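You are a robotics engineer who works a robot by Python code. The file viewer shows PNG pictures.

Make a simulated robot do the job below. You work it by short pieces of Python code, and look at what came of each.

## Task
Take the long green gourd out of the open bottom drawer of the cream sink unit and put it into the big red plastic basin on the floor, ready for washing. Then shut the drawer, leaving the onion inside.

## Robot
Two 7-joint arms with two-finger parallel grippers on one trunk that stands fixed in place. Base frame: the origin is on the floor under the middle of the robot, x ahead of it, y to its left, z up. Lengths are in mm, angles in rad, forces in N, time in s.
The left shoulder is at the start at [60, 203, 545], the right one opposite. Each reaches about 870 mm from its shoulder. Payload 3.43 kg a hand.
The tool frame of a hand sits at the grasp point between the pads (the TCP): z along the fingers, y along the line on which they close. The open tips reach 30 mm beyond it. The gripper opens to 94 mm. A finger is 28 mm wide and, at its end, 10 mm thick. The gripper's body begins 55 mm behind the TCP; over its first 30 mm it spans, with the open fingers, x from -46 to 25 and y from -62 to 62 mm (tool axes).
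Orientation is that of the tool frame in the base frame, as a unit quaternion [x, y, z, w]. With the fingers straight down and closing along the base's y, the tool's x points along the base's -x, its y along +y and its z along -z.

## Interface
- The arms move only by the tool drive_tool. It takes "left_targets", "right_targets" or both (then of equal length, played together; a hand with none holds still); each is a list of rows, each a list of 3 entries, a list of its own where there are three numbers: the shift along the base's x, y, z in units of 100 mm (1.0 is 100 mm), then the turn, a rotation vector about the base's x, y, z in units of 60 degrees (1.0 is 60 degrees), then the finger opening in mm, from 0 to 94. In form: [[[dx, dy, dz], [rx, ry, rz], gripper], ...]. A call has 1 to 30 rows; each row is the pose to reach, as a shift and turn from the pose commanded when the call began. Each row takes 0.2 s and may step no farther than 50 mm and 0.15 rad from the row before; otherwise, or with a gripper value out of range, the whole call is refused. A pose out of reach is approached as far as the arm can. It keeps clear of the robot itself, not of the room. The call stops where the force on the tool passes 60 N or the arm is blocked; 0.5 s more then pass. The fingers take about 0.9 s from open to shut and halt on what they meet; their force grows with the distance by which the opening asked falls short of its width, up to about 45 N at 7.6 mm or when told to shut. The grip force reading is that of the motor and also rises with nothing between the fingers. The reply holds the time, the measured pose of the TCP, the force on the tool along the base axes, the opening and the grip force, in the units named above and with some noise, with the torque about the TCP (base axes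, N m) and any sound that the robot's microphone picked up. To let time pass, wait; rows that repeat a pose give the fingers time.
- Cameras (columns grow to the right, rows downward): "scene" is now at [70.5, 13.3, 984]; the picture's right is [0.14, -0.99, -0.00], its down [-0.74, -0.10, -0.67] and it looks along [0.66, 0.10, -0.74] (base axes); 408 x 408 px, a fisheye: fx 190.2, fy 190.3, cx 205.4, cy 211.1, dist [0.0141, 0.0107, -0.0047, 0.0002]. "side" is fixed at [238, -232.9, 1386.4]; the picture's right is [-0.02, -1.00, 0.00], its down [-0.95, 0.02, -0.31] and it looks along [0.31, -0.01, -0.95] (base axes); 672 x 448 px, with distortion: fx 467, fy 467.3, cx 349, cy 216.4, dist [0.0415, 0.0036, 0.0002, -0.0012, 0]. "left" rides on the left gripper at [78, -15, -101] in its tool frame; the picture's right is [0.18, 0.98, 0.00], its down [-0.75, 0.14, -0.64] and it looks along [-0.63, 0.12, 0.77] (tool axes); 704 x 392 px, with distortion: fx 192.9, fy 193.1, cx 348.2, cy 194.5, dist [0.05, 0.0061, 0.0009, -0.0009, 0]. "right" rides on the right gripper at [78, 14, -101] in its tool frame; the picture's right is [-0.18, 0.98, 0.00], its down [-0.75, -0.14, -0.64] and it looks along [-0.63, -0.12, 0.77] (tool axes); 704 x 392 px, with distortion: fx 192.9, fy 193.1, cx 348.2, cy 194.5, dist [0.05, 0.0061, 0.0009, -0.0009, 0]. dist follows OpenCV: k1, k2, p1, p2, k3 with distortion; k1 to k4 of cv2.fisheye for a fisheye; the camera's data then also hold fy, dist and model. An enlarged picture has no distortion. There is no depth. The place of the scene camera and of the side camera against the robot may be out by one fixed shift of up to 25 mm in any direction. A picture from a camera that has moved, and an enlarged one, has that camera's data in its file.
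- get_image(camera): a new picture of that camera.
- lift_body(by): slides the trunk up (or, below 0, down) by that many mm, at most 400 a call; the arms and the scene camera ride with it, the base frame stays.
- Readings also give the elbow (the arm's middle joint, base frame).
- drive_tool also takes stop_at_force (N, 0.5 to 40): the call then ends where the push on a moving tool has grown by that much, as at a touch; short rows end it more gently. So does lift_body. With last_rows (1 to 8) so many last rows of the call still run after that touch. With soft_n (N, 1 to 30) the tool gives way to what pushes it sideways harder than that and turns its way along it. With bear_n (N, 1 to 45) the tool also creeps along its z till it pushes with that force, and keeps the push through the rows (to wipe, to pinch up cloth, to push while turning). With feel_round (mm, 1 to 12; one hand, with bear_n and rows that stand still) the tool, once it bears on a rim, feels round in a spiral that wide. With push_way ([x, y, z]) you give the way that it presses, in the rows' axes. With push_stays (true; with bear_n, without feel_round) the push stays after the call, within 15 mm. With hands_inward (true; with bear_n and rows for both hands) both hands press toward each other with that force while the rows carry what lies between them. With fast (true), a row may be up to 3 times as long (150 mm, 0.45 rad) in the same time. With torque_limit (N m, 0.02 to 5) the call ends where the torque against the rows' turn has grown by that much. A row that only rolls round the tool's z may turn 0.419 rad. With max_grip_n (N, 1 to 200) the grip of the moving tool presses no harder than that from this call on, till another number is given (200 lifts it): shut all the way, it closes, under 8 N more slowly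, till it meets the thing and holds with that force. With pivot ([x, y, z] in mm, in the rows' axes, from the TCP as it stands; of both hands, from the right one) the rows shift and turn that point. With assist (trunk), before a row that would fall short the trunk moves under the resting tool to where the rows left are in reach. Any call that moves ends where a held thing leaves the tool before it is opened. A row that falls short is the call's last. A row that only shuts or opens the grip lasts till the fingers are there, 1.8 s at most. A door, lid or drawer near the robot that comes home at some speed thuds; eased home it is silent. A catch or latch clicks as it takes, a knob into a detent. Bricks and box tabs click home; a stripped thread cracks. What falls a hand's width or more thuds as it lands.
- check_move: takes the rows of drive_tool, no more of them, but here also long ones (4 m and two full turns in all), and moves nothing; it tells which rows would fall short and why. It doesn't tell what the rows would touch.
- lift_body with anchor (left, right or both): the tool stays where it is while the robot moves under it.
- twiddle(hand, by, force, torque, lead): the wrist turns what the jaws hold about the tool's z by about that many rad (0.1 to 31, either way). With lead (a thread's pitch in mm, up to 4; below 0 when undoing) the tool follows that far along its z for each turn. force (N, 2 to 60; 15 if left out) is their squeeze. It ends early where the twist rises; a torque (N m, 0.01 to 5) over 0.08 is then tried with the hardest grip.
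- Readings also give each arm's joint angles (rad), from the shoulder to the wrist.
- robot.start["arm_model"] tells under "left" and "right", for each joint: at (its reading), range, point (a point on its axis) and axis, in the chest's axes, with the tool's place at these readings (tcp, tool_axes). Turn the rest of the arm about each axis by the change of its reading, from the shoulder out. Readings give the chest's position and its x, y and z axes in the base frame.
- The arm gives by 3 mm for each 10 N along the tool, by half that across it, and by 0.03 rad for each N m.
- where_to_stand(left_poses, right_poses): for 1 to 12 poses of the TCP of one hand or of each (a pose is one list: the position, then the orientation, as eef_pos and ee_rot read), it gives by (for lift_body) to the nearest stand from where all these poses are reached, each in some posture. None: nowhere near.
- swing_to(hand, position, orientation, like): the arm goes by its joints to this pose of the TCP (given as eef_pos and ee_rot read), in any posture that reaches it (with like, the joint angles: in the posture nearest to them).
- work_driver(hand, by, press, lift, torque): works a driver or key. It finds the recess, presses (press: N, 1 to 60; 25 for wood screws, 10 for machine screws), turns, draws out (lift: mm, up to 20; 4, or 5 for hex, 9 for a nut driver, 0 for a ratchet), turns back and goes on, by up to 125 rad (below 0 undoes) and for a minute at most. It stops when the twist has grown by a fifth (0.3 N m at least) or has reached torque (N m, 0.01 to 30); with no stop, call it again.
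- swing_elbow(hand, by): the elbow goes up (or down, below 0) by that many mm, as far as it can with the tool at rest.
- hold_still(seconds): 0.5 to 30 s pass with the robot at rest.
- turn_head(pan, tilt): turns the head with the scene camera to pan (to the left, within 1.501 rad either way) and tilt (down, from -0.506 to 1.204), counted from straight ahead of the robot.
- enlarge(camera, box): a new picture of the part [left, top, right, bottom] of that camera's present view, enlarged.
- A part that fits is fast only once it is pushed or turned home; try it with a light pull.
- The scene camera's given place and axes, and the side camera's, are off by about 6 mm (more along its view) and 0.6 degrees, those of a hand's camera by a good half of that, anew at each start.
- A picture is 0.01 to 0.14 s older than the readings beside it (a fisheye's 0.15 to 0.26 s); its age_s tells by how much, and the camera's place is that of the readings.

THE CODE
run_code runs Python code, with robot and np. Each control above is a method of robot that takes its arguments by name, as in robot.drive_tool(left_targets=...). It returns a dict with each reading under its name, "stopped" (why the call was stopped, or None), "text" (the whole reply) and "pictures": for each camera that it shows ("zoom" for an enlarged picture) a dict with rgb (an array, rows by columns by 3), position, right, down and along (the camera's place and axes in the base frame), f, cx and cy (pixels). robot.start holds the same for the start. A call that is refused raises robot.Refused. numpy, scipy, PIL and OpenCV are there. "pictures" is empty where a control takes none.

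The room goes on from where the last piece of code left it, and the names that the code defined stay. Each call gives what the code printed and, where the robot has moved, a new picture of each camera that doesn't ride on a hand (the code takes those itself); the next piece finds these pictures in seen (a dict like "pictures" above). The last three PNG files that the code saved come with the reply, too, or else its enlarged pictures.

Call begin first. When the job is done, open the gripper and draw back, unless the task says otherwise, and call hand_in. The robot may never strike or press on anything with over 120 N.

Request:
begin()

```text
The code runs in /workdir/runs/start0.
t: 0.0
left_eef_pos: [444.9, 73.6, 635.7]
left_ee_rot: [0.0, 1.0, 0.0, -0.001]
left_force: [0.8, 0.0, 0.0]
left_ft_torque: [-0.01, 0.04, -0.03]
left_grip_width: 94.0
left_grip_force: 0.0
left_joint angles: [-0.527, 0.297, 0.0, 1.648, -0.307, 1.386, 0.613]
left_elbow: [177.5, 251.2, 868.5]
right_eef_pos: [437.1, -345.3, 590.1]
right_ee_rot: [0.0, 1.0, 0.0, -0.001]
right_force: [-0.3, 0.5, 0.1]
right_ft_torque: [0.0, -0.05, -0.01]
right_grip_width: 93.9
right_grip_force: 0.0
right_joint angles: [0.145, 0.084, 0.023, 1.77, -0.367, 1.262, -0.014]
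right_elbow: [124.8, -329.4, 859.5]
trunk travel left (down, up): [-100.0, 150.0]
chest position: [1.9, -0.1, 544.1]
chest axes: [[1.0, 0.0004, -0.002], [-0.0004, 1.0, 0.0007], [0.002, -0.0007, 1.0]]
head pan, tilt: [0.141, 0.836]
at 0 s; pictures: scene, side
```

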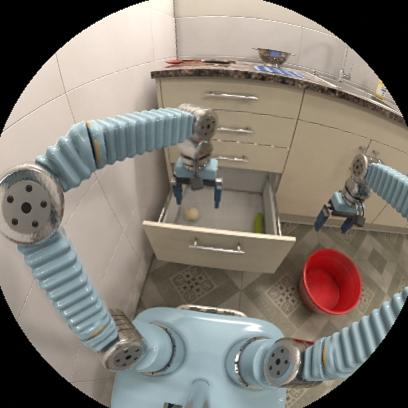

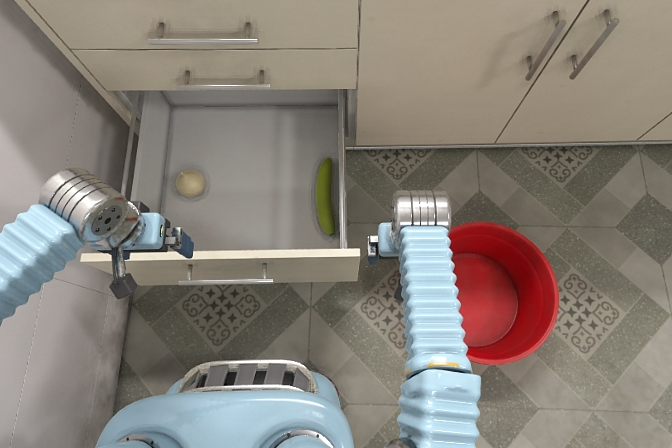

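```python
import numpy as np, cv2, json
from PIL import Image
def save(p,name):
    Image.fromarray(p['rgb']).save(name)
def cam(p): return {k:(v if k!='rgb' else v.shape) for k,v in p.items()}
for k,p in robot.start['pictures'].items(): print(k,cam(p))
print(robot.start.keys())
print(robot.start['arm_model'])
L=robot.get_image(camera='left')['pictures']['left']; print(cam(L)); save(L,'L.png')
R=robot.get_image(camera='right')['pictures']['right']; print(cam(R)); save(R,'R.png')
Z=robot.enlarge(camera='side',box=[220,70,420,300])['pictures']['zoom']; print(cam(Z)); save(Z,'Z.png')
```

```text
scene {'position': array([ 70.5,  13.3, 984. ]), 'right': array([ 0.1412, -0.99  , -0.001 ]), 'down': array([-0.7361, -0.1043, -0.6688]), 'along': array([ 0.662 ,  0.0952, -0.7434]), 'f': 190.2, 'cx': 205.4, 'cy': 211.1, 'fy': 190.3, 'dist': array([ 0.0141,  0.0107, -0.0047,  0.0002]), 'model': 'fisheye', 'age_s': 0.235, 'rgb': (408, 408, 3)}
right {'position': array([ 359.8, -330. ,  689.7]), 'right': array([0.1834, 0.983 , 0.0013]), 'down': array([ 0.7544, -0.1416,  0.641 ]), 'along': array([ 0.6303, -0.1166, -0.7676]), 'f': 192.9, 'cx': 348.2, 'cy': 194.5, 'fy': 193.1, 'dist': array([ 0.05  ,  0.0061,  0.0009, -0.0009,  0.    ]), 'model': 'radial', 'age_s': 0.094, 'rgb': (392, 704, 3)}
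left {'position': array([366.8,  59.5, 737.5]), 'right': array([-0.1845,  0.9829,  0.0012]), 'down': array([0.7538, 0.1407, 0.6419]), 'along': array([ 0.6307,  0.1193, -0.7668]), 'f': 192.9, 'cx': 348.2, 'cy': 194.5, 'fy': 193.1, 'dist': array([ 0.05  ,  0.0061,  0.0009, -0.0009,  0.    ]), 'model': 'radial', 'age_s': 0.111, 'rgb': (392, 704, 3)}
side {'position': array([ 238. , -232.9, 1386.4]), 'right': array([-0.0201, -0.9998,  0.    ]), 'down': array([-0.9513,  0.0192, -0.3077]), 'along': array([ 0.3077, -0.0062, -0.9515]), 'f': 467.0, 'cx': 349.0, 'cy': 216.4, 'fy': 467.3, 'dist': array([ 0.0415,  0.0036,  0.0002, -0.0012,  0.    ]), 'model': 'radial', 'age_s': 0.09, 'rgb': (448, 672, 3)}
dict_keys(['stopped', 'text', 't', 'left_eef_pos', 'left_ee_rot', 'left_force', 'left_ft_torque', 'left_grip_width', 'left_grip_force', 'left_joint angles', 'left_elbow', 'right_eef_pos', 'right_ee_rot', 'right_force', 'right_ft_torque', 'right_grip_width', 'right_grip_force', 'right_joint angles', 'right_elbow', 'trunk travel left (down, up)', 'chest position', 'chest axes', 'head pan, tilt', 'pictures', 'arm_model'])
{'left': {'at': [-0.52744, 0.29688, -0.00017, 1.64777, -0.30665, 1.38614, 0.61296], 'range': [[-2.25147, 2.25147], [-1.46608, 2.05949], [-2.56563, 2.56563], [0.03491, 2.56563], [-2.86234, 2.86234], [-2.00713, 2.00713], [-3.00197, 3.00197]], 'point': [[59.2, 147.6, -151.0], [58.9, 203.2, 1.0], [84.7, 222.8, 98.8], [175.2, 248.3, 322.9], [268.2, 196.4, 338.8], [441.6, 74.6, 299.9], [441.9, 74.6, 229.9]], 'axis': [[-0.0019, 0.3435, 0.9391], [0.5039, 0.8115, -0.2958], [-0.2509, -0.1902, -0.9491], [0.5037, 0.8117, -0.2958], [-0.8049, 0.5653, 0.1806], [0.5749, 0.8182, 0.0012], [-0.0032, 0.0007, 1.0]], 'slides': [False, False, False, False, False, False, False], 'tcp': [442.3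, 74.5, 94.9], 'tool_axes': [[-1.0, -0.0004, -0.0032], [-0.0004, 1.0, -0.0007], [0.0032, -0.0007, -1.0]]}, 'right': {'at': [0.14434, 0.0843, 0.02234, 1.76976, -0.36704, 1.2624, -0.01449], 'range': [[-2.25147, 2.25147], [-1.46608, 2.05949], [-2.56563, 2.56563], [0.03491, 2.56563], [-2.86234, 2.86234], [-2.00713, 2.00713], [-3.00197, 3.00197]], 'point': [[59.2, -147.0, -150.8], [58.9, -202.4, 1.3], [67.3, -238.7, 97.3], [123.0, -326.5, 317.0], [229.7, -341.1, 319.0], [435.2, -344.1, 254.3], [435.4, -344.1, 184.3]], 'axis': [[0.0019, 0.3423, -0.9396], [0.1431, 0.9298, 0.339], [0.0815, -0.3524, 0.9323], [0.1211, 0.932, 0.3417], [0.9537, -0.0137, -0.3006], [0.0142, 0.9999, -0.0006], [0.0031, -0.0007, -1.0]], 'slides': [False, False, False, False, False, False, False], 'tcp': [435.8, -344.2, 49.2], 'tool_axes': [[-1.0, -0.0003, -0.0031], [-0.0003, 1.0, -0.0007], [0.0031, -0.0007, -1.0]]}}
{'position': array([366.8,  59.5, 737.5]), 'right': array([-0.1845,  0.9829,  0.0012]), 'down': array([0.7538, 0.1407, 0.6419]), 'along': array([ 0.6307,  0.1193, -0.7668]), 'f': 192.9, 'cx': 348.2, 'cy': 194.5, 'fy': 193.1, 'dist': array([ 0.05  ,  0.0061,  0.0009, -0.0009,  0.    ]), 'model': 'radial', 'age_s': 0.111, 'rgb': (392, 704, 3)}
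{'position': array([ 359.8, -330. ,  689.7]), 'right': array([0.1834, 0.983 , 0.0013]), 'down': array([ 0.7544, -0.1416,  0.641 ]), 'along': array([ 0.6303, -0.1166, -0.7676]), 'f': 192.9, 'cx': 348.2, 'cy': 194.5, 'fy': 193.1, 'dist': array([ 0.05  ,  0.0061,  0.0009, -0.0009,  0.    ]), 'model': 'radial', 'age_s': 0.094, 'rgb': (392, 704, 3)}
{'position': array([ 238. , -232.9, 1386.4]), 'right': array([-0.0201, -0.9998,  0.    ]), 'down': array([-0.9513,  0.0192, -0.3077]), 'along': array([ 0.3077, -0.0062, -0.9515]), 'f': 913.4, 'cx': 392.1, 'cy': 284.9, 'age_s': 0.09, 'rgb': (448, 672, 3)}
at 0 s; pictures: L.png, R.png, Z.png
```

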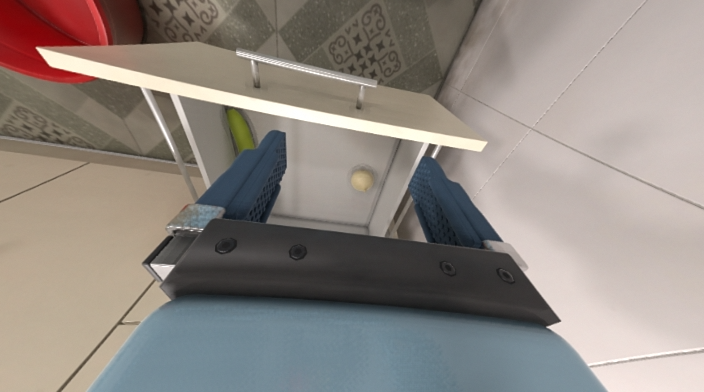

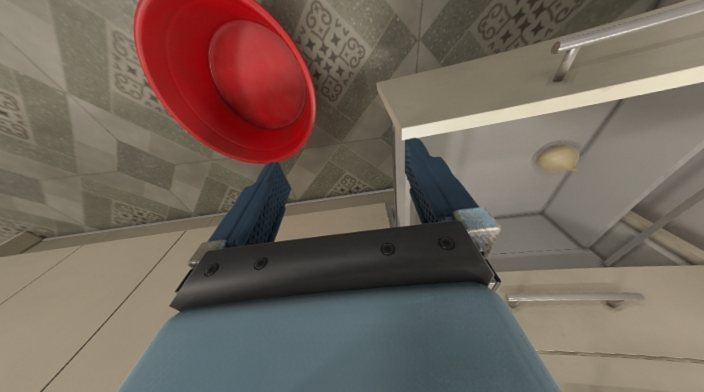

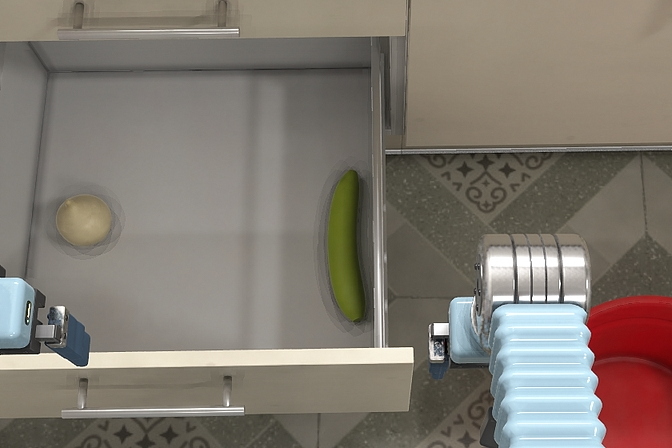

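```python
from scipy.spatial.transform import Rotation as Rot
def ray(p,u,v):
    K=np.array([[p['f'],0,p['cx']],[0,p.get('fy',p['f']),p['cy']],[0,0,1.]])
    pt=np.array([[[u,v]]],float)
    if p.get('model')=='fisheye':
        x,y=cv2.fisheye.undistortPoints(pt,K,np.array(p['dist'],float).reshape(4,1))[0,0]
    elif 'dist' in p:
        x,y=cv2.undistortPointsIter(pt,K,np.array(p['dist'],float),None,None,(3,100,1e-9))[0,0]
    else:
        x,y=(u-p['cx'])/p['f'],(v-p['cy'])/p['f']
    d=x*p['right']+y*p['down']+p['along']
    return np.array(p['position'],float),d/np.linalg.norm(d)
def tri(*obs):
    A=np.zeros((3,3));b=np.zeros(3);rs=[]
    for p,u,v in obs:
        o,d=ray(p,u,v);M=np.eye(3)-np.outer(d,d);A+=M;b+=M@o;rs.append((o,M))
    X=np.linalg.solve(A,b)
    return X.round(1),[round(float(np.linalg.norm(M@(X-o))),1) for o,M in rs]
def onz(p,u,v,z):
    o,d=ray(p,u,v);return (o+d*(z-o[2])/d[2]).round(1)
def proj(p,X):
    X=np.atleast_2d(np.array(X,float))-p['position']
    C=np.stack([X@p['right'],X@p['down'],X@p['along']],1)
    K=np.array([[p['f'],0,p['cx']],[0,p.get('fy',p['f']),p['cy']],[0,0,1.]])
    if p.get('model')=='fisheye':
        return cv2.fisheye.projectPoints(C.reshape(-1,1,3),np.zeros(3),np.zeros(3),K,np.array(p['dist'],float))[0].reshape(-1,2)
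    return cv2.projectPoints(C,np.zeros(3),np.zeros(3),K,np.array(p.get('dist',np.zeros(5)),float))[0].reshape(-1,2)
S0=robot.start['pictures']['side'];C0=robot.start['pictures']['scene']
print('onion',tri((S0,190,183),(L,362,180),(R,558,158),(C0,192,214)))
print('onion hands',tri((L,362,180),(R,558,158)))
print('front top R corner (outer)',tri((S0,360,256),(L,37,47),(R,402,128)))
print('front top R corner (inner)',tri((S0,360,249),(L,51,66),(R,404,139)))
print('front top L corner (outer)',tri((S0,81,261),(L,487,142),(C0,143,223)))
print('front bottom R corner',tri((S0,358,280),(R,377,83),(C0,274,273)))
print('handle R end',tri((S0,273,281),(L,237,53),(R,555,48),(C0,245,252)))
print('handle L end',tri((S0,179,283),(L,377,84),(C0,189,246)))
print('gourd near end',tri((S0,331,236),(L,229,107)))
print('gourd far end',tri((S0,329,157),(C0,259,212)))
print('upper drawer handle R', tri((S0,270,86),(R,509,298),(C0,247,161)))
print('floor cabinet', onz(S0,400,148,0))
for z in (150,200):
    print(z,[onz(S0,*uv,z) for uv in [(558,297),(480,222),(490,364)]])
print('basin bottom',tri((S0,474,300),(R,257,75)))
Z2=robot.enlarge(camera='scene',box=[130,130,370,330])['pictures']['zoom']; save(Z2,'Z2.png')
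Z3=robot.enlarge(camera='scene',box=[140,30,330,200])['pictures']['zoom']; save(Z3,'Z3.png')
```

```text
onion (array([731.4, 180.6, 204.9]), [10.3, 4.5, 6.6, 2.0])
onion hands (array([736., 177., 203.]), [1.0, 1.0])
front top R corner (outer) (array([ 461.8, -270.1,  442.5]), [11.1, 1.8, 9.8])
front top R corner (inner) (array([ 476.9, -269. ,  444.3]), [10.1, 2.3, 8.6])
front top L corner (outer) (array([461.9, 307.3, 439.1]), [2.3, 2.2, 0.9])
front bottom R corner (array([ 467.9, -270. ,  132.3]), [9.7, 7.9, 1.9])
handle R end (array([425.1, -83.1, 386.2]), [11.7, 7.2, 8.9, 2.5])
handle L end (array([418.5, 120.3, 397.3]), [2.6, 5.5, 3.0])
gourd near end (array([ 559.3, -193.1,  238.9]), [1.7, 1.7])
gourd far end (array([ 793.1, -186.9,  210.2]), [2.4, 2.4])
upper drawer handle R (array([831.7, -77.3, 506.1]), [8.6, 10.8, 4.6])
floor cabinet [ 918.  -413.5    0. ]
150 [array([ 405.6, -783.1,  150. ]), array([ 614.3, -602.8,  150. ]), array([ 242. , -586.9,  150. ])]
200 [array([ 398.8, -760.8,  200. ]), array([ 599.1, -587.9,  200. ]), array([ 241.9, -572.6,  200. ])]
basin bottom (array([ 408. , -578.5,   95.6]), [0.4, 0.4])
at 0 s; pictures: Z2.png, Z3.png
```

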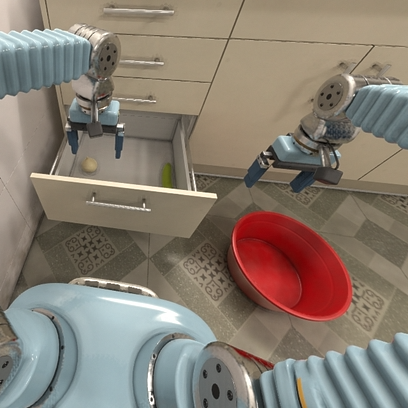

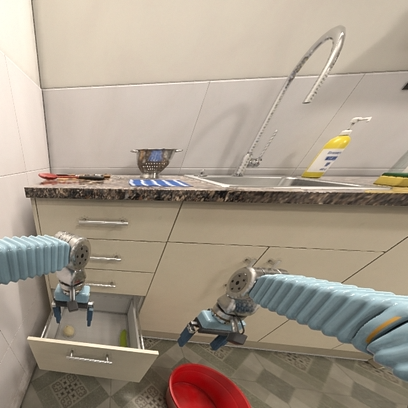

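```python
st={'r':robot.start}
def upd(r):
    st['r']=r; return r
def pose(h):
    r=st['r']; return np.array(r[h+'_eef_pos'],float),Rot.from_quat(r[h+'_ee_rot'])
def brief(r,h):
    print('stopped',r['stopped'],'| t',r['t'],'pos',r[h+'_eef_pos'],'rot',r[h+'_ee_rot'],'F',r[h+'_force'],'T',r[h+'_ft_torque'],'w',r[h+'_grip_width'],'gf',r[h+'_grip_force'],'elbow',r[h+'_elbow'],'q',r[h+'_joint angles'],'chest',r['chest position'])
    for l in r['text'].split('\n'):
        if any(k in l.lower() for k in('sound','short','heard','thud','click')): print('   >>',l)
grip={'left':94,'right':94}
def rows_to(h,pos=None,rot=None,g=None,step=30,astep=0.1,d=None):
    p0,r0=pose(h)
    dp=np.array(d,float) if d is not None else (np.zeros(3) if pos is None else np.array(pos,float)-p0)
    rv=np.zeros(3) if rot is None else (rot*r0.inv()).as_rotvec()
    n=max(1,int(np.ceil(np.linalg.norm(dp)/step)),int(np.ceil(np.linalg.norm(rv)/astep)))
    g=grip[h] if g is None else g
    return [[(dp*i/n/100).tolist(),(rv*i/n/(np.pi/3)).tolist(),float(g)] for i in range(1,n+1)]
def move(h,pos=None,rot=None,g=None,step=30,astep=0.1,d=None,**kw):
    rows=rows_to(h,pos,rot,g,step,astep,d)
    if g is not None: grip[h]=g
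    r=upd(robot.drive_tool(**{h+'_targets':rows},**kw)); brief(r,h); return r
def check(h,pos=None,rot=None,d=None):
    r=robot.check_move(**{h+'_targets':rows_to(h,pos,rot,None,50,0.15,d)}); print(r['text']); return r
DOWN=Rot.from_quat([0,1,0,0])
def shot(c,name=None):
    p=robot.get_image(camera=c)['pictures'][c]
    if name: save(p,name)
    return p
check('right',[600,-170,590])
move('right',[600,-170,590])
R1=shot('right','R1.png')
L1=shot('left','L1.png')
```

```text
every row is in reach
stopped None | t 2.9 pos [600.4, -168.2, 591.9] rot [0.0, 1.0, 0.001, -0.001] F [0.0, 0.2, -0.8] T [-0.01, -0.01, -0.02] w 93.9 gf 0.1 elbow [288.4, -254.7, 797.9] q [-0.152, 0.644, 0.117, 1.126, -0.41, 1.475, 0.307] chest [2.2, 0.2, 544.1]
at 3 s; pictures: scene, side, R1.png, L1.png
```

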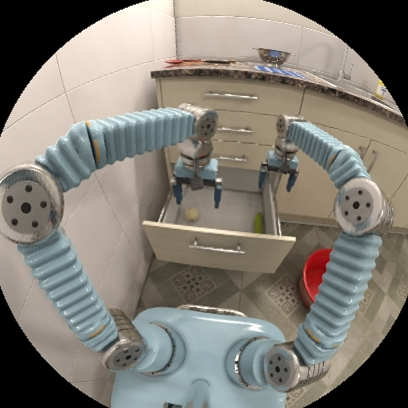

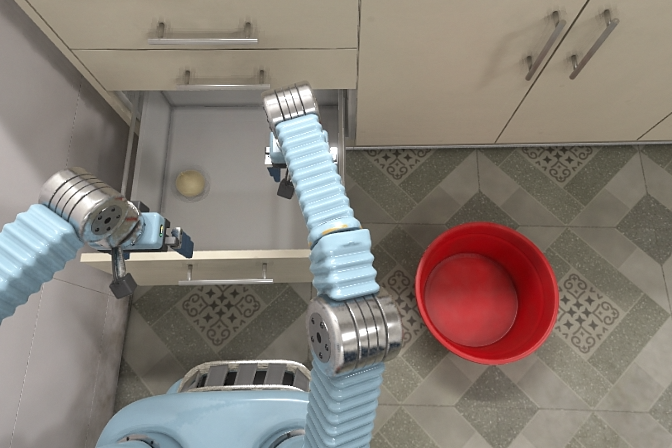

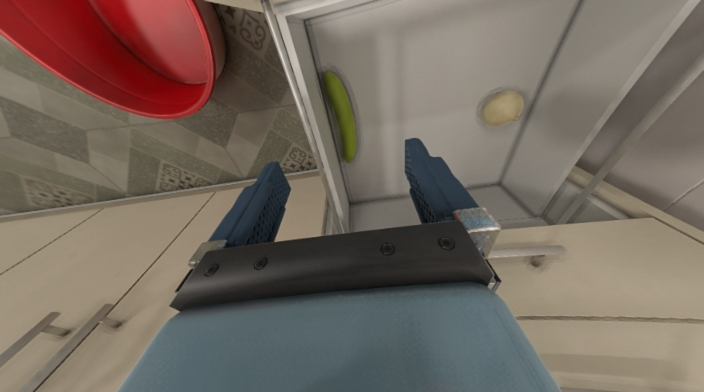

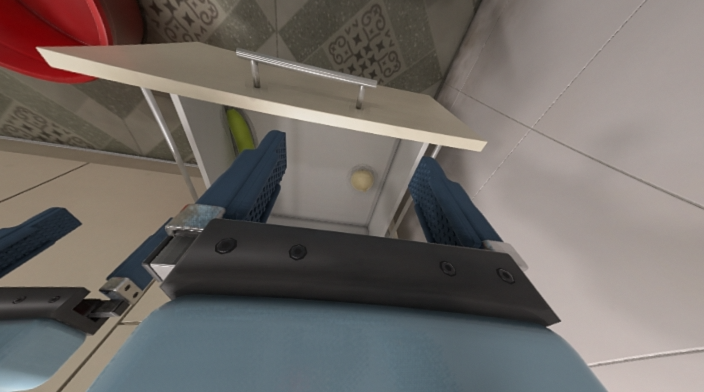

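```python
S1=seen['side']
A=robot.enlarge(camera='right',box=[220,0,480,240])['pictures']['zoom']; save(A,'A.png'); print(cam(A))
move('right',[600,-40,560]) if False else None
B=robot.enlarge(camera='left',box=[120,60,380,240])['pictures']['zoom']; save(B,'B.png'); print(cam(B))
```

```text
{'position': array([ 522.6, -155.3,  692.7]), 'right': array([0.1834, 0.983 , 0.0015]), 'down': array([ 0.7549, -0.1419,  0.6403]), 'along': array([ 0.6296, -0.1163, -0.7682]), 'f': 326.6, 'cx': 348.7, 'cy': 313.6, 'age_s': 0.099, 'rgb': (390, 704, 3)}
{'position': array([367. ,  59.6, 737.9]), 'right': array([-0.1845,  0.9829,  0.0015]), 'down': array([0.7544, 0.1406, 0.6412]), 'along': array([ 0.63  ,  0.1194, -0.7674]), 'f': 426.7, 'cx': 551.6, 'cy': 290.2, 'age_s': 0.116, 'rgb': (390, 704, 3)}
at 3 s; pictures: A.png, B.png
```

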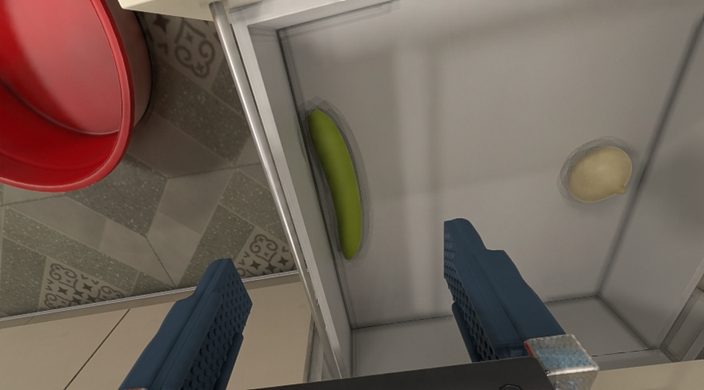

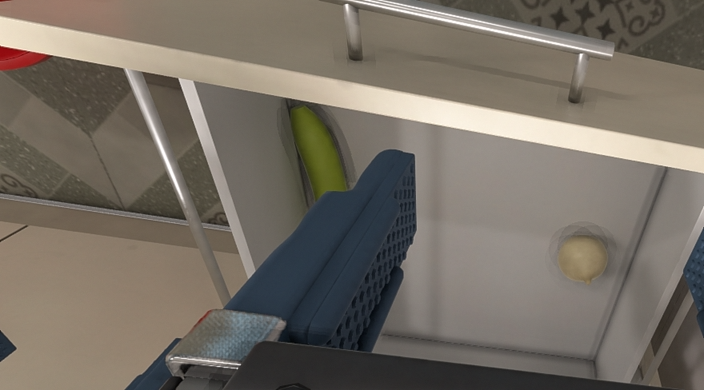

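```python
print('gourd near',tri((A,317,109),(B,298,105)))
print('gourd near w/ side',tri((A,317,109),(B,298,105),(Z,358,322)))
print('gourd far',tri((A,349,260),(Z,352,169)))
print('onion',tri((A,600,174),(B,583,259)))
print('back left floor corner',tri((A,598,294),(B,595,359)), tri((A,598,294),(B,595,359),(Z,49,72)))
print('back right floor corner',tri((A,353,328),(Z,370,68)))
def plane(p,a,b):
    o,d1=ray(p,*a);_,d2=ray(p,*b);n=np.cross(d1,d2);n/=np.linalg.norm(n);return n,n@o
def line(pl,xs=(550,700,800)):
    out=[]
    for x in xs:
        M=np.array([n[1:] for n,c in pl]);b=np.array([c-n[0]*x for n,c in pl])
        out.append(np.r_[x,np.linalg.lstsq(M,b,rcond=None)[0]].round(1))
    return out
print('rail',line([plane(A,(218,5),(312,300)),plane(B,(134,72),(226,305))]))
print('wall top inner',line([plane(A,(245,25),(338,340)),plane(B,(192,82),(255,262))]))
print('wall top outer',line([plane(A,(232,25),(305,260)),plane(B,(180,80),(248,275))]))
for z in (165,175,185):
    print(z,'floor edge',onz(A,279,31,z),onz(A,353,328,z),onz(B,288,100,z))
for z in (190,200):
    print(z,[onz(A,*uv,z) for uv in [(317,109),(309,120),(331,120),(318,155),(347,150),(331,190),(358,185),(338,225),(362,225),(349,260)]])
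```

```text
gourd near (array([ 579.1, -207.8,  203.6]), [1.9, 1.9])
gourd near w/ side (array([ 571.7, -200. ,  219. ]), [8.6, 1.1, 8.9])
gourd far (array([ 733.6, -192.8,  330.6]), [1.3, 1.3])
onion (array([737.1, 178.9, 198.3]), [1.7, 1.7])
back left floor corner (array([1001.1,  268.9,  162.1]), [1.1, 1.1]) (array([984.8, 264.4, 174.5]), [7.3, 2.8, 8.7])
back right floor corner (array([ 931.5, -218.9,  241.3]), [4.2, 4.2])
rail [array([ 550. , -242.1,  376.4]), array([ 700. , -242.8,  376.8]), array([ 800. , -243.2,  377.1])]
wall top inner [array([ 550. , -239.5,  321.1]), array([ 700. , -240.3,  314.8]), array([ 800. , -240.9,  310.6])]
wall top outer [array([ 550. , -251. ,  319.7]), array([ 700. , -251.8,  317.2]), array([ 800. , -252.3,  315.5])]
165 floor edge [ 497.6 -236.4  165. ] [ 997.1 -233.5  165. ] [ 588.6 -239.6  165. ]
175 floor edge [ 498.  -234.9  175. ] [ 988.1 -232.   175. ] [ 584.7 -234.3  175. ]
185 floor edge [ 498.5 -233.3  185. ] [ 979.1 -230.5  185. ] [ 580.8 -229.1  185. ]
190 [array([ 582.3, -208.1,  190. ]), array([ 592.6, -221.7,  190. ]), array([ 598. , -192.7,  190. ]), array([ 637.1, -220.4,  190. ]), array([ 638.2, -178.5,  190. ]), array([ 688.7, -212.9,  190. ]), array([ 688.9, -171.3,  190. ]), array([ 746.1, -214. ,  190. ]), array([ 753.3, -175.5,  190. ]), array([ 813.8, -208.3,  190. ])]
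200 [array([ 581.1, -207. ,  200. ]), array([ 591.2, -220.4,  200. ]), array([ 596.5, -192. ,  200. ]), array([ 634.8, -219.1,  200. ]), array([ 635.9, -178.1,  200. ]), array([ 685.4, -211.8,  200. ]), array([ 685.6, -171. ,  200. ]), array([ 741.7, -212.8,  200. ]), array([ 748.7, -175.1,  200. ]), array([ 808. , -207.3,  200. ])]
at 3 s; pictures: none, as the robot has not moved
```

```python
def ori(th,ph,yaw=0): return Rot.from_euler('z',yaw,degrees=True)*Rot.from_euler('x',-th,degrees=True)*Rot.from_euler('y',-ph,degrees=True)*DOWN
G=ori(18,10)
print(G.as_matrix().round(3))
def fk(h,r=None):
    r=r or st['r']; m=robot.start['arm_model'][h]; q=np.array(r[h+'_joint angles'])-np.array(m['at'])
    T=np.eye(4);pts=[]
    for p,a,dq in zip(m['point'],m['axis'],q):
        p=np.array(p);pts.append(T[:3,:3]@p+T[:3,3])
        Rm=Rot.from_rotvec(np.array(a)/np.linalg.norm(a)*dq).as_matrix();M=np.eye(4);M[:3,:3]=Rm;M[:3,3]=p-Rm@p;T=T@M
    pts.append(T[:3,:3]@np.array(m['tcp'])+T[:3,3])
    Cx=np.array(r['chest axes']).T
    return (np.array(pts)@Cx.T+np.array(r['chest position']))
def clear(h='right'):
    P=fk(h); best=1e9
    for i in (2,3,4,5):
        for s in np.linspace(0,1,40):
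            X=P[i]*(1-s)+P[i+1]*s
            c=np.clip(X,[460,-270,130],[478,307,444]); best=min(best,np.linalg.norm(X-c))
    print('elbow',P[3].round(),'wrist',P[5].round(),'axis-to-drawer-front',round(best,1))
check('right',[685,-183,213],G)
move('right',[670,-150,430],G)
clear()
R2=shot('right','R2.png')
```

```text
[[-0.985  0.     0.174]
 [-0.054  0.951 -0.304]
 [-0.165 -0.309 -0.937]]
every row is in reach
stopped None | t 4.5 pos [670.8, -152.3, 430.8] rot [-0.014, 0.984, -0.156, 0.086] F [-0.4, 0.1, 0.4] T [0.0, 0.01, 0.02] w 93.9 gf 0.0 elbow [349.5, -190.6, 732.3] q [-0.267, 0.948, -0.068, 1.178, -0.721, 1.1, 0.531] chest [2.3, 0.3, 544.2]
elbow [ 351. -188.  732.] wrist [634. -88. 624.] axis-to-drawer-front 203.7
at 5 s; pictures: scene, side, R2.png
```

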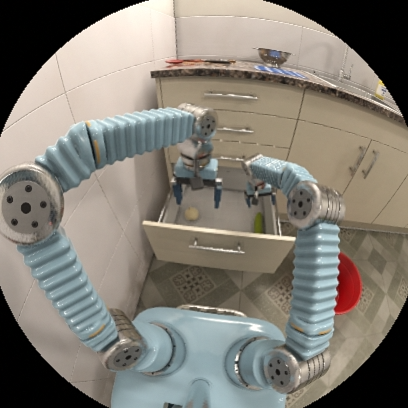

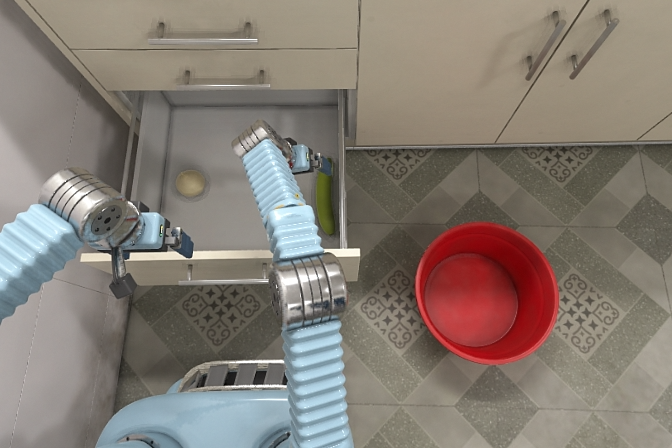

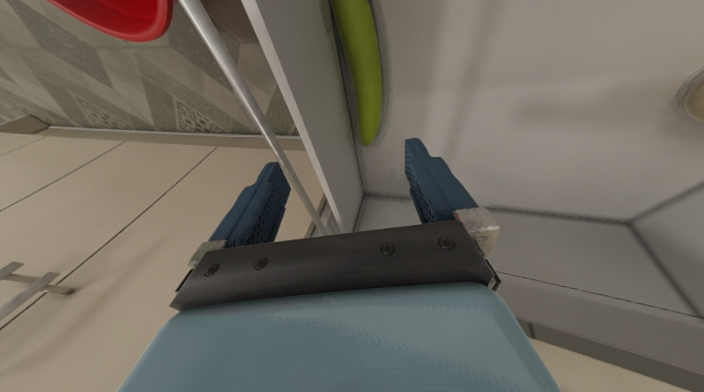

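```python
move('right',[670,-150,330],G,g=60)
clear()
R3=shot('right','R3.png')
A3=robot.enlarge(camera='right',box=[220,0,480,240])['pictures']['zoom']; save(A3,'A3.png')
B3=robot.enlarge(camera='left',box=[120,60,380,240])['pictures']['zoom']; save(B3,'B3.png')
print('gourd far',tri((A,349,260),(R2,367,146)))
print('back right floor corner',tri((A,353,328),(R2,364,194)))
print('back left floor corner',tri((A,598,294),(B,595,359),(R2,629,222)))
print('rail',line([plane(A,(218,5),(312,300)),plane(B,(134,72),(226,305)),plane(R2,(190,3),(320,225))]))
print('wall top inner',line([plane(A,(245,25),(338,340)),plane(B,(192,82),(255,262)),plane(R2,(255,2),(343,225))]))
print('floor edge',line([plane(A,(279,31),(353,328)),plane(R2,(330,10),(364,194))]))
```

```text
stopped None | t 5.8 pos [669.1, -150.4, 327.6] rot [-0.014, 0.984, -0.157, 0.085] F [-0.5, -0.1, -0.5] T [0.0, -0.01, 0.01] w 60.1 gf 0.1 elbow [375.0, -179.7, 686.3] q [-0.222, 1.098, -0.087, 1.21, -0.785, 0.932, 0.637] chest [3.4, 0.2, 544.9]
elbow [ 377. -181.  685.] wrist [635. -87. 523.] axis-to-drawer-front 160.1
gourd far (array([ 810.5, -206.7,  197.6]), [1.3, 1.3])
back right floor corner (array([ 964.4, -229. ,  200.4]), [1.1, 1.1])
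back left floor corner (array([997. , 265.9, 168.8]), [3.0, 1.9, 3.7])
rail [array([ 550. , -240.4,  381.1]), array([ 700. , -241.7,  379.8]), array([ 800. , -242.6,  379. ])]
wall top inner [array([ 550. , -238.6,  325.2]), array([ 700. , -238.8,  322.1]), array([ 800. , -238.9,  320.1])]
floor edge [array([ 550. , -230.5,  201.6]), array([ 700. , -229.3,  203.4]), array([ 800. , -228.6,  204.6])]
at 6 s; pictures: scene, side, R3.png, A3.png, B3.png
```

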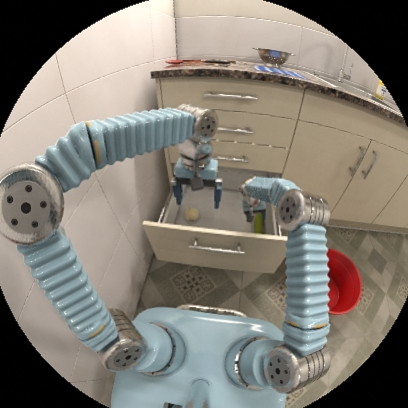

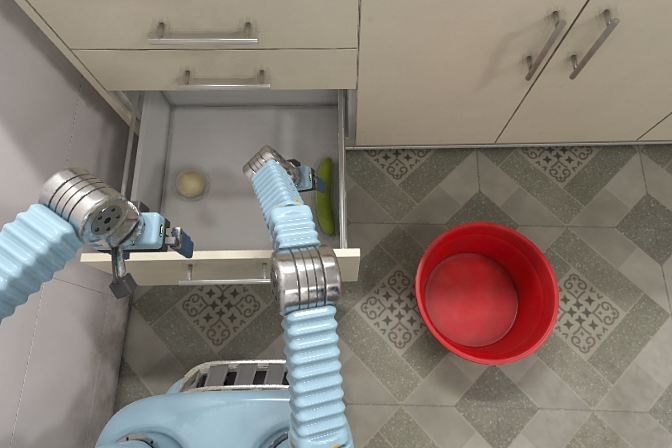

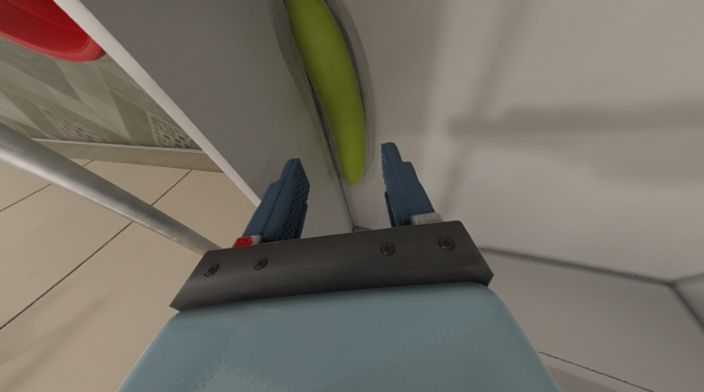

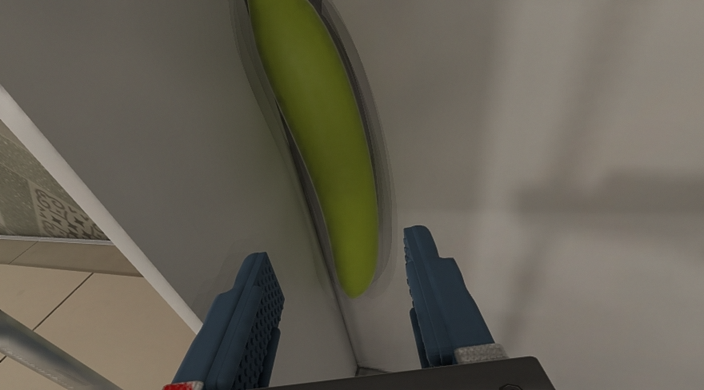

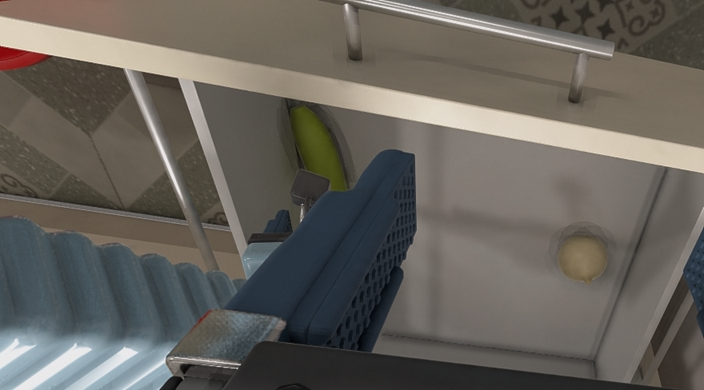

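```python
print('gourd far',tri((A,349,260),(R2,367,146),(A3,355,296)))
for z in (185,192,200):
    print(z,[ (onz(A3,*a,z)[:2].tolist(),onz(A3,*b,z)[:2].tolist()) for a,b in [((254,35),(327,25)),((268,80),(346,70)),((290,125),(363,115)),((312,180),(376,175)),((327,230),(379,230))]])
for z in (165,175): print('edge',z,onz(A3,280,110,z),onz(A3,315,215,z),onz(A3,357,366,z))
print('wall top inner',line([plane(A,(245,25),(338,340)),plane(B,(192,82),(255,262)),plane(R2,(255,2),(343,225)),plane(A3,(0,85),(203,325))]))
move('right',[690,-90,250],G,g=58); clear()
r=move('right',d=[0,0,-55],step=4,stop_at_force=3); clear()
```

```text
gourd far (array([ 807. , -205.2,  203.8]), [2.0, 1.0, 1.3])
185 [([606.4, -237.6], [607.9, -191.7]), ([628.9, -237.5], [629.1, -184.8]), ([656.2, -231.3], [653.8, -178.1]), ([696.8, -226.2], [694.2, -174.3]), ([744.2, -225.1], [742.7, -177.3])]
192 [([605.4, -233.5], [606.8, -189.0]), ([627.2, -233.4], [627.4, -182.4]), ([653.6, -227.4], [651.4, -175.9]), ([693.0, -222.5], [690.4, -172.2]), ([738.9, -221.4], [737.4, -175.2])]
200 [([604.3, -228.8], [605.6, -186.0]), ([625.2, -228.8], [625.4, -179.6]), ([650.7, -223.0], [648.5, -173.4]), ([688.6, -218.2], [686.1, -169.8]), ([732.8, -217.2], [731.3, -172.7])]
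edge 165 [ 652.8 -247.   165. ] [ 742.7 -243.8  165. ] [1021.8 -248.4  165. ]
edge 175 [ 649.6 -241.2  175. ] [ 735.8 -238.2  175. ] [1003.2 -242.6  175. ]
wall top inner [array([ 550. , -236.8,  329. ]), array([ 700. , -235.6,  328.9]), array([ 800. , -234.8,  328.8])]
stopped None | t 7.1 pos [690.2, -88.7, 251.3] rot [-0.012, 0.984, -0.156, 0.088] F [0.0, 0.9, 0.3] T [0.03, -0.02, 0.04] w 57.8 gf 0.0 elbow [393.9, -134.0, 601.0] q [-0.253, 1.393, -0.08, 0.895, -0.759, 0.974, 0.66] chest [3.4, 0.3, 544.9]
elbow [ 396. -132.  598.] wrist [655. -25. 445.] axis-to-drawer-front 108.5
stopped stopped in row 8 (right hand): the force on the tool changed by as much as was asked; the commanded pose now lies on the row's line, as far along as the tool got | t 9.2 pos [690.3, -87.6, 228.0] rot [-0.013, 0.984, -0.156, 0.088] F [-0.5, -0.2, 0.3] T [0.02, -0.02, 0.01] w 57.8 gf 0.0 elbow [393.4, -131.5, 581.1] q [-0.243, 1.443, -0.087, 0.86, -0.759, 0.955, 0.663] chest [3.4, 0.3, 544.8]
elbow [ 398. -130.  580.] wrist [655. -25. 422.] axis-to-drawer-front 93.2
at 9 s; pictures: scene, side
```

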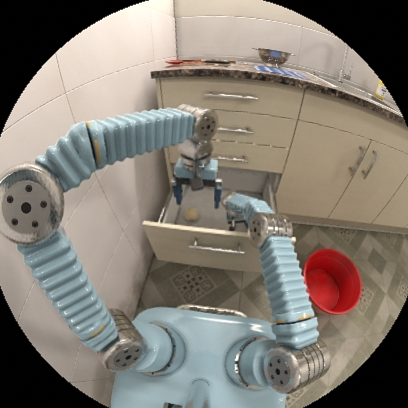

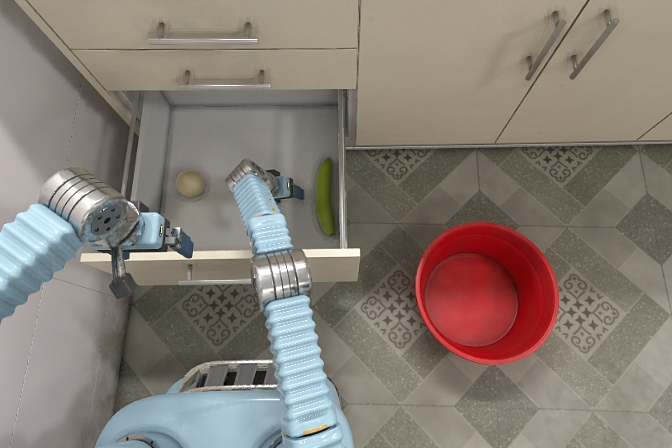

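```python
r=move('right',d=[0,0,-10],step=1.5,stop_at_force=4); print(r['text'])
R4=shot('right','R4.png')
move('right',d=[0,0,25])
R5=shot('right')
A5=robot.enlarge(camera='right',box=[100,0,400,240])['pictures']['zoom']; save(A5,'A5.png')
```

```text
stopped stopped in row 3 (right hand): the force on the tool changed by as much as was asked; the commanded pose now lies on the row's line, as far along as the tool got | t 10.2 pos [690.1, -87.9, 228.0] rot [-0.013, 0.984, -0.156, 0.088] F [0.0, -0.3, 0.2] T [0.01, -0.04, 0.01] w 57.8 gf 0.0 elbow [400.2, -130.6, 582.7] q [-0.244, 1.442, -0.089, 0.864, -0.759, 0.951, 0.665] chest [3.4, 0.3, 544.8]
t: 10.2
left_eef_pos: [445.1, 74.0, 636.0]
left_ee_rot: [0.0, 1.0, 0.0, -0.001]
left_force: [-0.7, -0.3, 0.8]
left_ft_torque: [0.01, 0.02, -0.01]
left_grip_width: 94.0
left_grip_force: 0.1
left_joint angles: [-0.529, 0.297, 0.0, 1.649, -0.307, 1.386, 0.614]
left_elbow: [176.4, 247.8, 865.7]
right_eef_pos: [690.1, -87.9, 228.0]
right_ee_rot: [-0.013, 0.984, -0.156, 0.088]
right_force: [0.0, -0.3, 0.2]
right_ft_torque: [0.01, -0.04, 0.01]
right_grip_width: 57.8
right_grip_force: 0.0
right_joint angles: [-0.244, 1.442, -0.089, 0.864, -0.759, 0.951, 0.665]
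right_elbow: [400.2, -130.6, 582.7]
right joints allow a turn about the tool's z of: [2.793, -3.665]
trunk travel left (down, up): [-101.0, 149.0]
chest position: [3.4, 0.3, 544.8]
chest axes: [[1.0, 0.0, -0.003], [0.0, 1.0, -0.0003], [0.003, 0.0003, 1.0]]
head pan, tilt: [0.141, 0.836]
stopped in row 3 (right hand): the force on the tool changed by as much as was asked; the commanded pose now lies on the row's line, as far along as the tool got
stopped None | t 10.8 pos [690.9, -89.0, 252.1] rot [-0.014, 0.984, -0.156, 0.088] F [-1.0, 0.8, -0.5] T [0.01, 0.01, 0.02] w 57.8 gf 0.0 elbow [396.0, -134.4, 600.4] q [-0.258, 1.384, -0.087, 0.906, -0.752, 0.967, 0.658] chest [3.4, 0.3, 544.8]
at 11 s; pictures: scene, side, R4.png, A5.png
```

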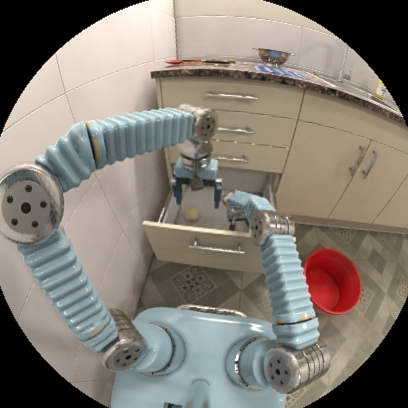

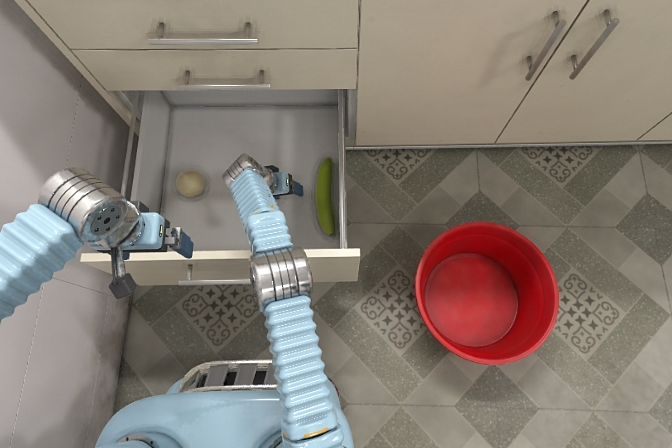

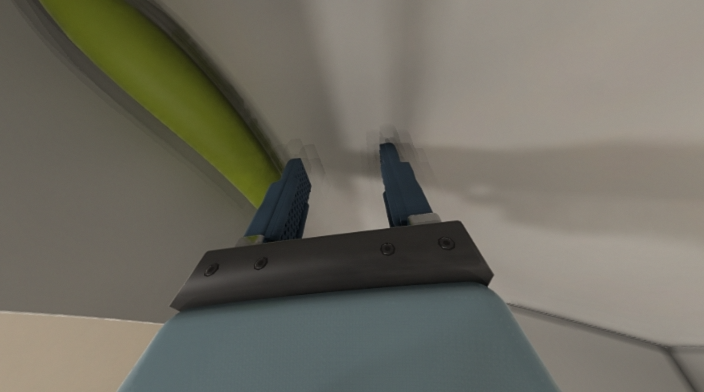

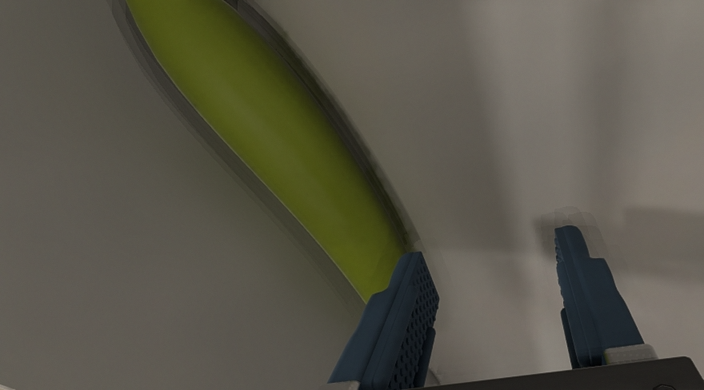

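```python
from scipy.optimize import least_squares
def gmask(p):
    im=p['rgb'].astype(int); m=((im[...,1]-im[...,2]>25)&(im[...,1]>=im[...,0]-2)&(im[...,1]>1.6*im[...,2])).astype(np.uint8)
    m=cv2.morphologyEx(m,cv2.MORPH_OPEN,np.ones((3,3)))
    n,lab,s,_=cv2.connectedComponentsWithStats(m); k=1+np.argmax(s[1:,4]); return (lab==k).astype(np.uint8)
def tangents(p,x,z=205):
    m=gmask(p); c=max(cv2.findContours(m,cv2.RETR_EXTERNAL,cv2.CHAIN_APPROX_NONE)[0],key=len)[:,0]
    out=[]
    for u,v in c:
        if v<2: continue
        X=onz(p,u,v,z)
        if abs(X[0]-x)<4:
            o,d=ray(p,u,v); out.append((np.arctan2(d[1],-d[2]),o))
    a=np.array([t[0] for t in out]); o=out[0][1]
    mid=(a.max()+a.min())/2
    return [(a[a<mid].mean(),o,+1),(a[a>mid].mean(),o,-1)]
for x in (620,650,675,700,725,750):
    T=[]
    for p in (A,R2,A3,A5,R4):
        try: T+=tangents(p,x)
        except Exception as e: pass
    def res(v): return [s*((v[0]-o[1])*np.cos(a)+(v[1]-o[2])*np.sin(a))-v[2] for a,o,s in T]
    f=least_squares(res,[-195,205,22]); print(x,f.x.round(1),np.round(f.fun,1))
```

```text
620 [-199.3  210.1   19. ] [-0.7 -1.   0.   0.1  0.3  0.5  0.8 -0.1 -0.4  0.4]
650 [-194.1  210.4   19.9] [-0.3 -1.3 -0.4 -0.   0.2  1.   0.6  0.1  0.1  0.2]
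675 [-191.4  210.2   19.5] [ 0.2 -1.3 -0.4  0.2 -0.3  1.2  0.5 -0.  -0.  -0.2]
700 [-190.2  210.    18.9] [-0.1 -1.1  0.2  0.3 -0.2  1.1  0.3 -0.5 -0.1  0.1]
725 [-189.8  216.9   15.4] [ 4.   0.4  1.9  2.6 -0.   4.9 -2.7 -3.1 -3.3 -4.6]
750 [-190.2  224.2   11.6] [ 7.   0.9  4.7  5.3  0.9  8.5 -5.8 -8.7 -6.9 -6. ]
at 11 s; pictures: none, as the robot has not moved
```

```python
G=ori(16,6)
zt=G.as_matrix()[:,2]
Pg=np.array([686,-185.0,228.5])
move('right',[684,-110,290],G,g=56)
move('right',Pg-55*zt,G,step=15); clear()
R6=shot('right','R6.png')
A6=robot.enlarge(camera='right',box=[220,0,480,240])['pictures']['zoom']; 
im=A6['rgb'].copy()
M=G.as_matrix()
for s in (-28,28):
    for dx in(-10,10):
        u,v=proj(A6,Pg+M@np.array([dx,s,30]))[0]; cv2.circle(im,(int(u),int(v)),3,(255,0,0),-1)
        p0,r0=pose('right'); u,v=proj(A6,p0+r0.as_matrix()@np.array([dx,s,30]))[0]; cv2.circle(im,(int(u),int(v)),3,(255,255,0),-1)
Image.fromarray(im).save('A6.png')
```

```text
stopped None | t 11.8 pos [683.1, -109.7, 290.5] rot [-0.008, 0.989, -0.139, 0.052] F [0.1, -0.4, 0.0] T [0.0, 0.01, 0.01] w 56.1 gf 0.1 elbow [394.2, -155.0, 630.0] q [-0.222, 1.281, -0.047, 0.953, -0.698, 1.047, 0.574] chest [3.4, 0.2, 544.8]
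stopped None | t 13.3 pos [680.6, -169.3, 280.7] rot [-0.005, 0.989, -0.138, 0.052] F [0.5, 0.3, -0.7] T [-0.01, -0.01, -0.01] w 56.1 gf 0.0 elbow [393.8, -192.0, 636.6] q [-0.138, 1.222, -0.075, 1.049, -0.712, 0.962, 0.531] chest [3.4, 0.1, 544.8]
elbow [ 395. -190.  639.] wrist [ 660. -113.  479.] axis-to-drawer-front 139.2
at 13 s; pictures: scene, side, R6.png, A6.png
```

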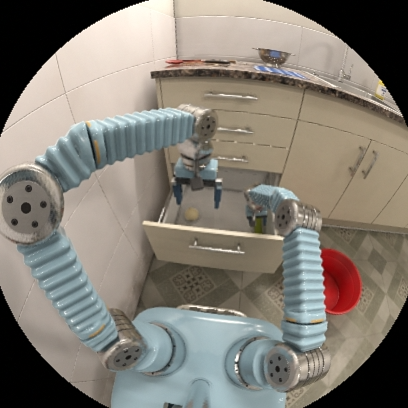

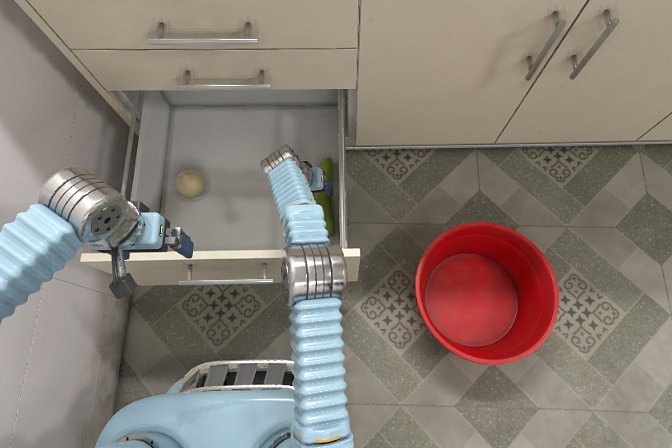

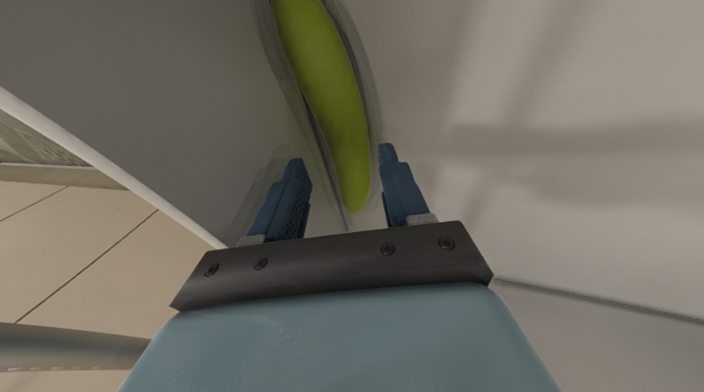

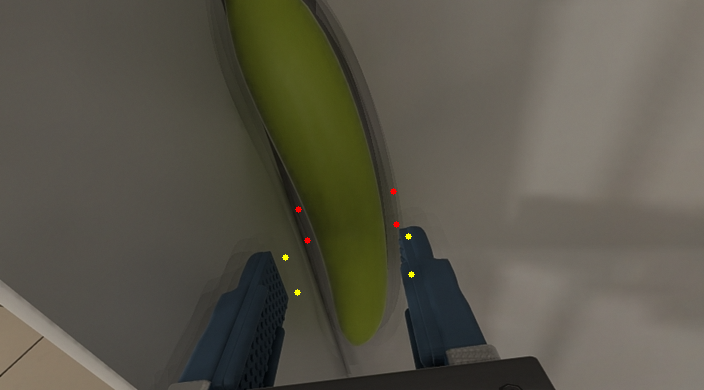

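```python
Pg=np.array([686,-182.0,228.5])
move('right',Pg-25*zt,G,step=8,stop_at_force=4)
R7=shot('right','R7.png')
```

```text
stopped None | t 15.0 pos [682.8, -175.1, 254.1] rot [-0.009, 0.989, -0.139, 0.051] F [0.7, -0.4, -0.8] T [0.03, -0.03, 0.01] w 56.1 gf 0.1 elbow [398.0, -189.8, 614.4] q [-0.115, 1.283, -0.08, 1.002, -0.716, 0.937, 0.517] chest [3.4, 0.1, 544.8]
at 15 s; pictures: scene, side, R7.png
```

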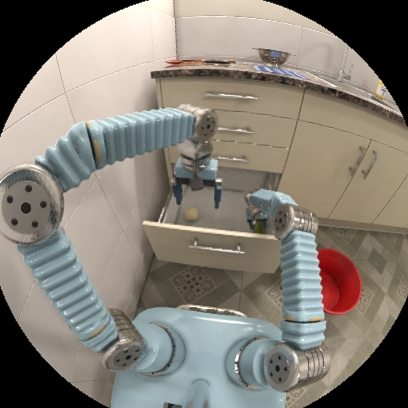

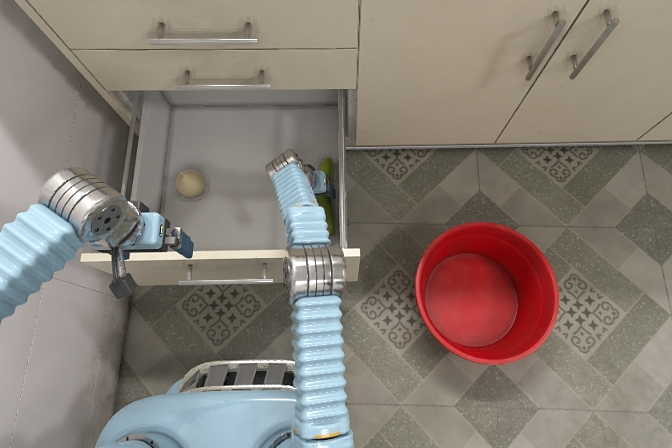

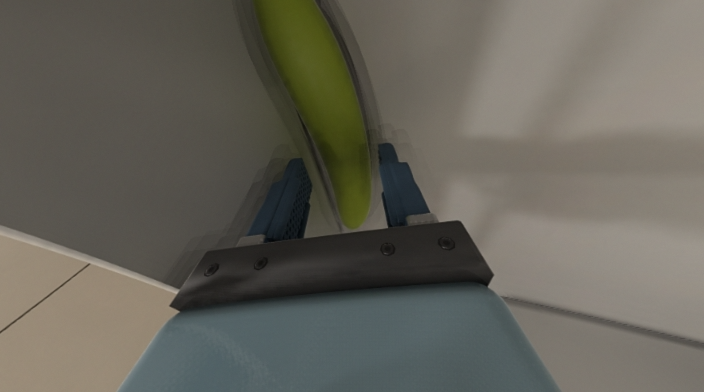

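```python
move('right',Pg,G,step=4,stop_at_force=4); clear()
R8=shot('right','R8.png')
```

```text
stopped None | t 16.8 pos [686.5, -182.9, 228.0] rot [-0.008, 0.989, -0.139, 0.051] F [0.3, -0.3, 0.2] T [0.0, -0.03, 0.03] w 56.1 gf 0.1 elbow [400.8, -190.8, 595.9] q [-0.091, 1.342, -0.087, 0.948, -0.716, 0.918, 0.503] chest [3.5, 0.1, 544.8]
elbow [ 404. -191.  595.] wrist [ 667. -126.  426.] axis-to-drawer-front 105.9
at 17 s; pictures: scene, side, R8.png
```

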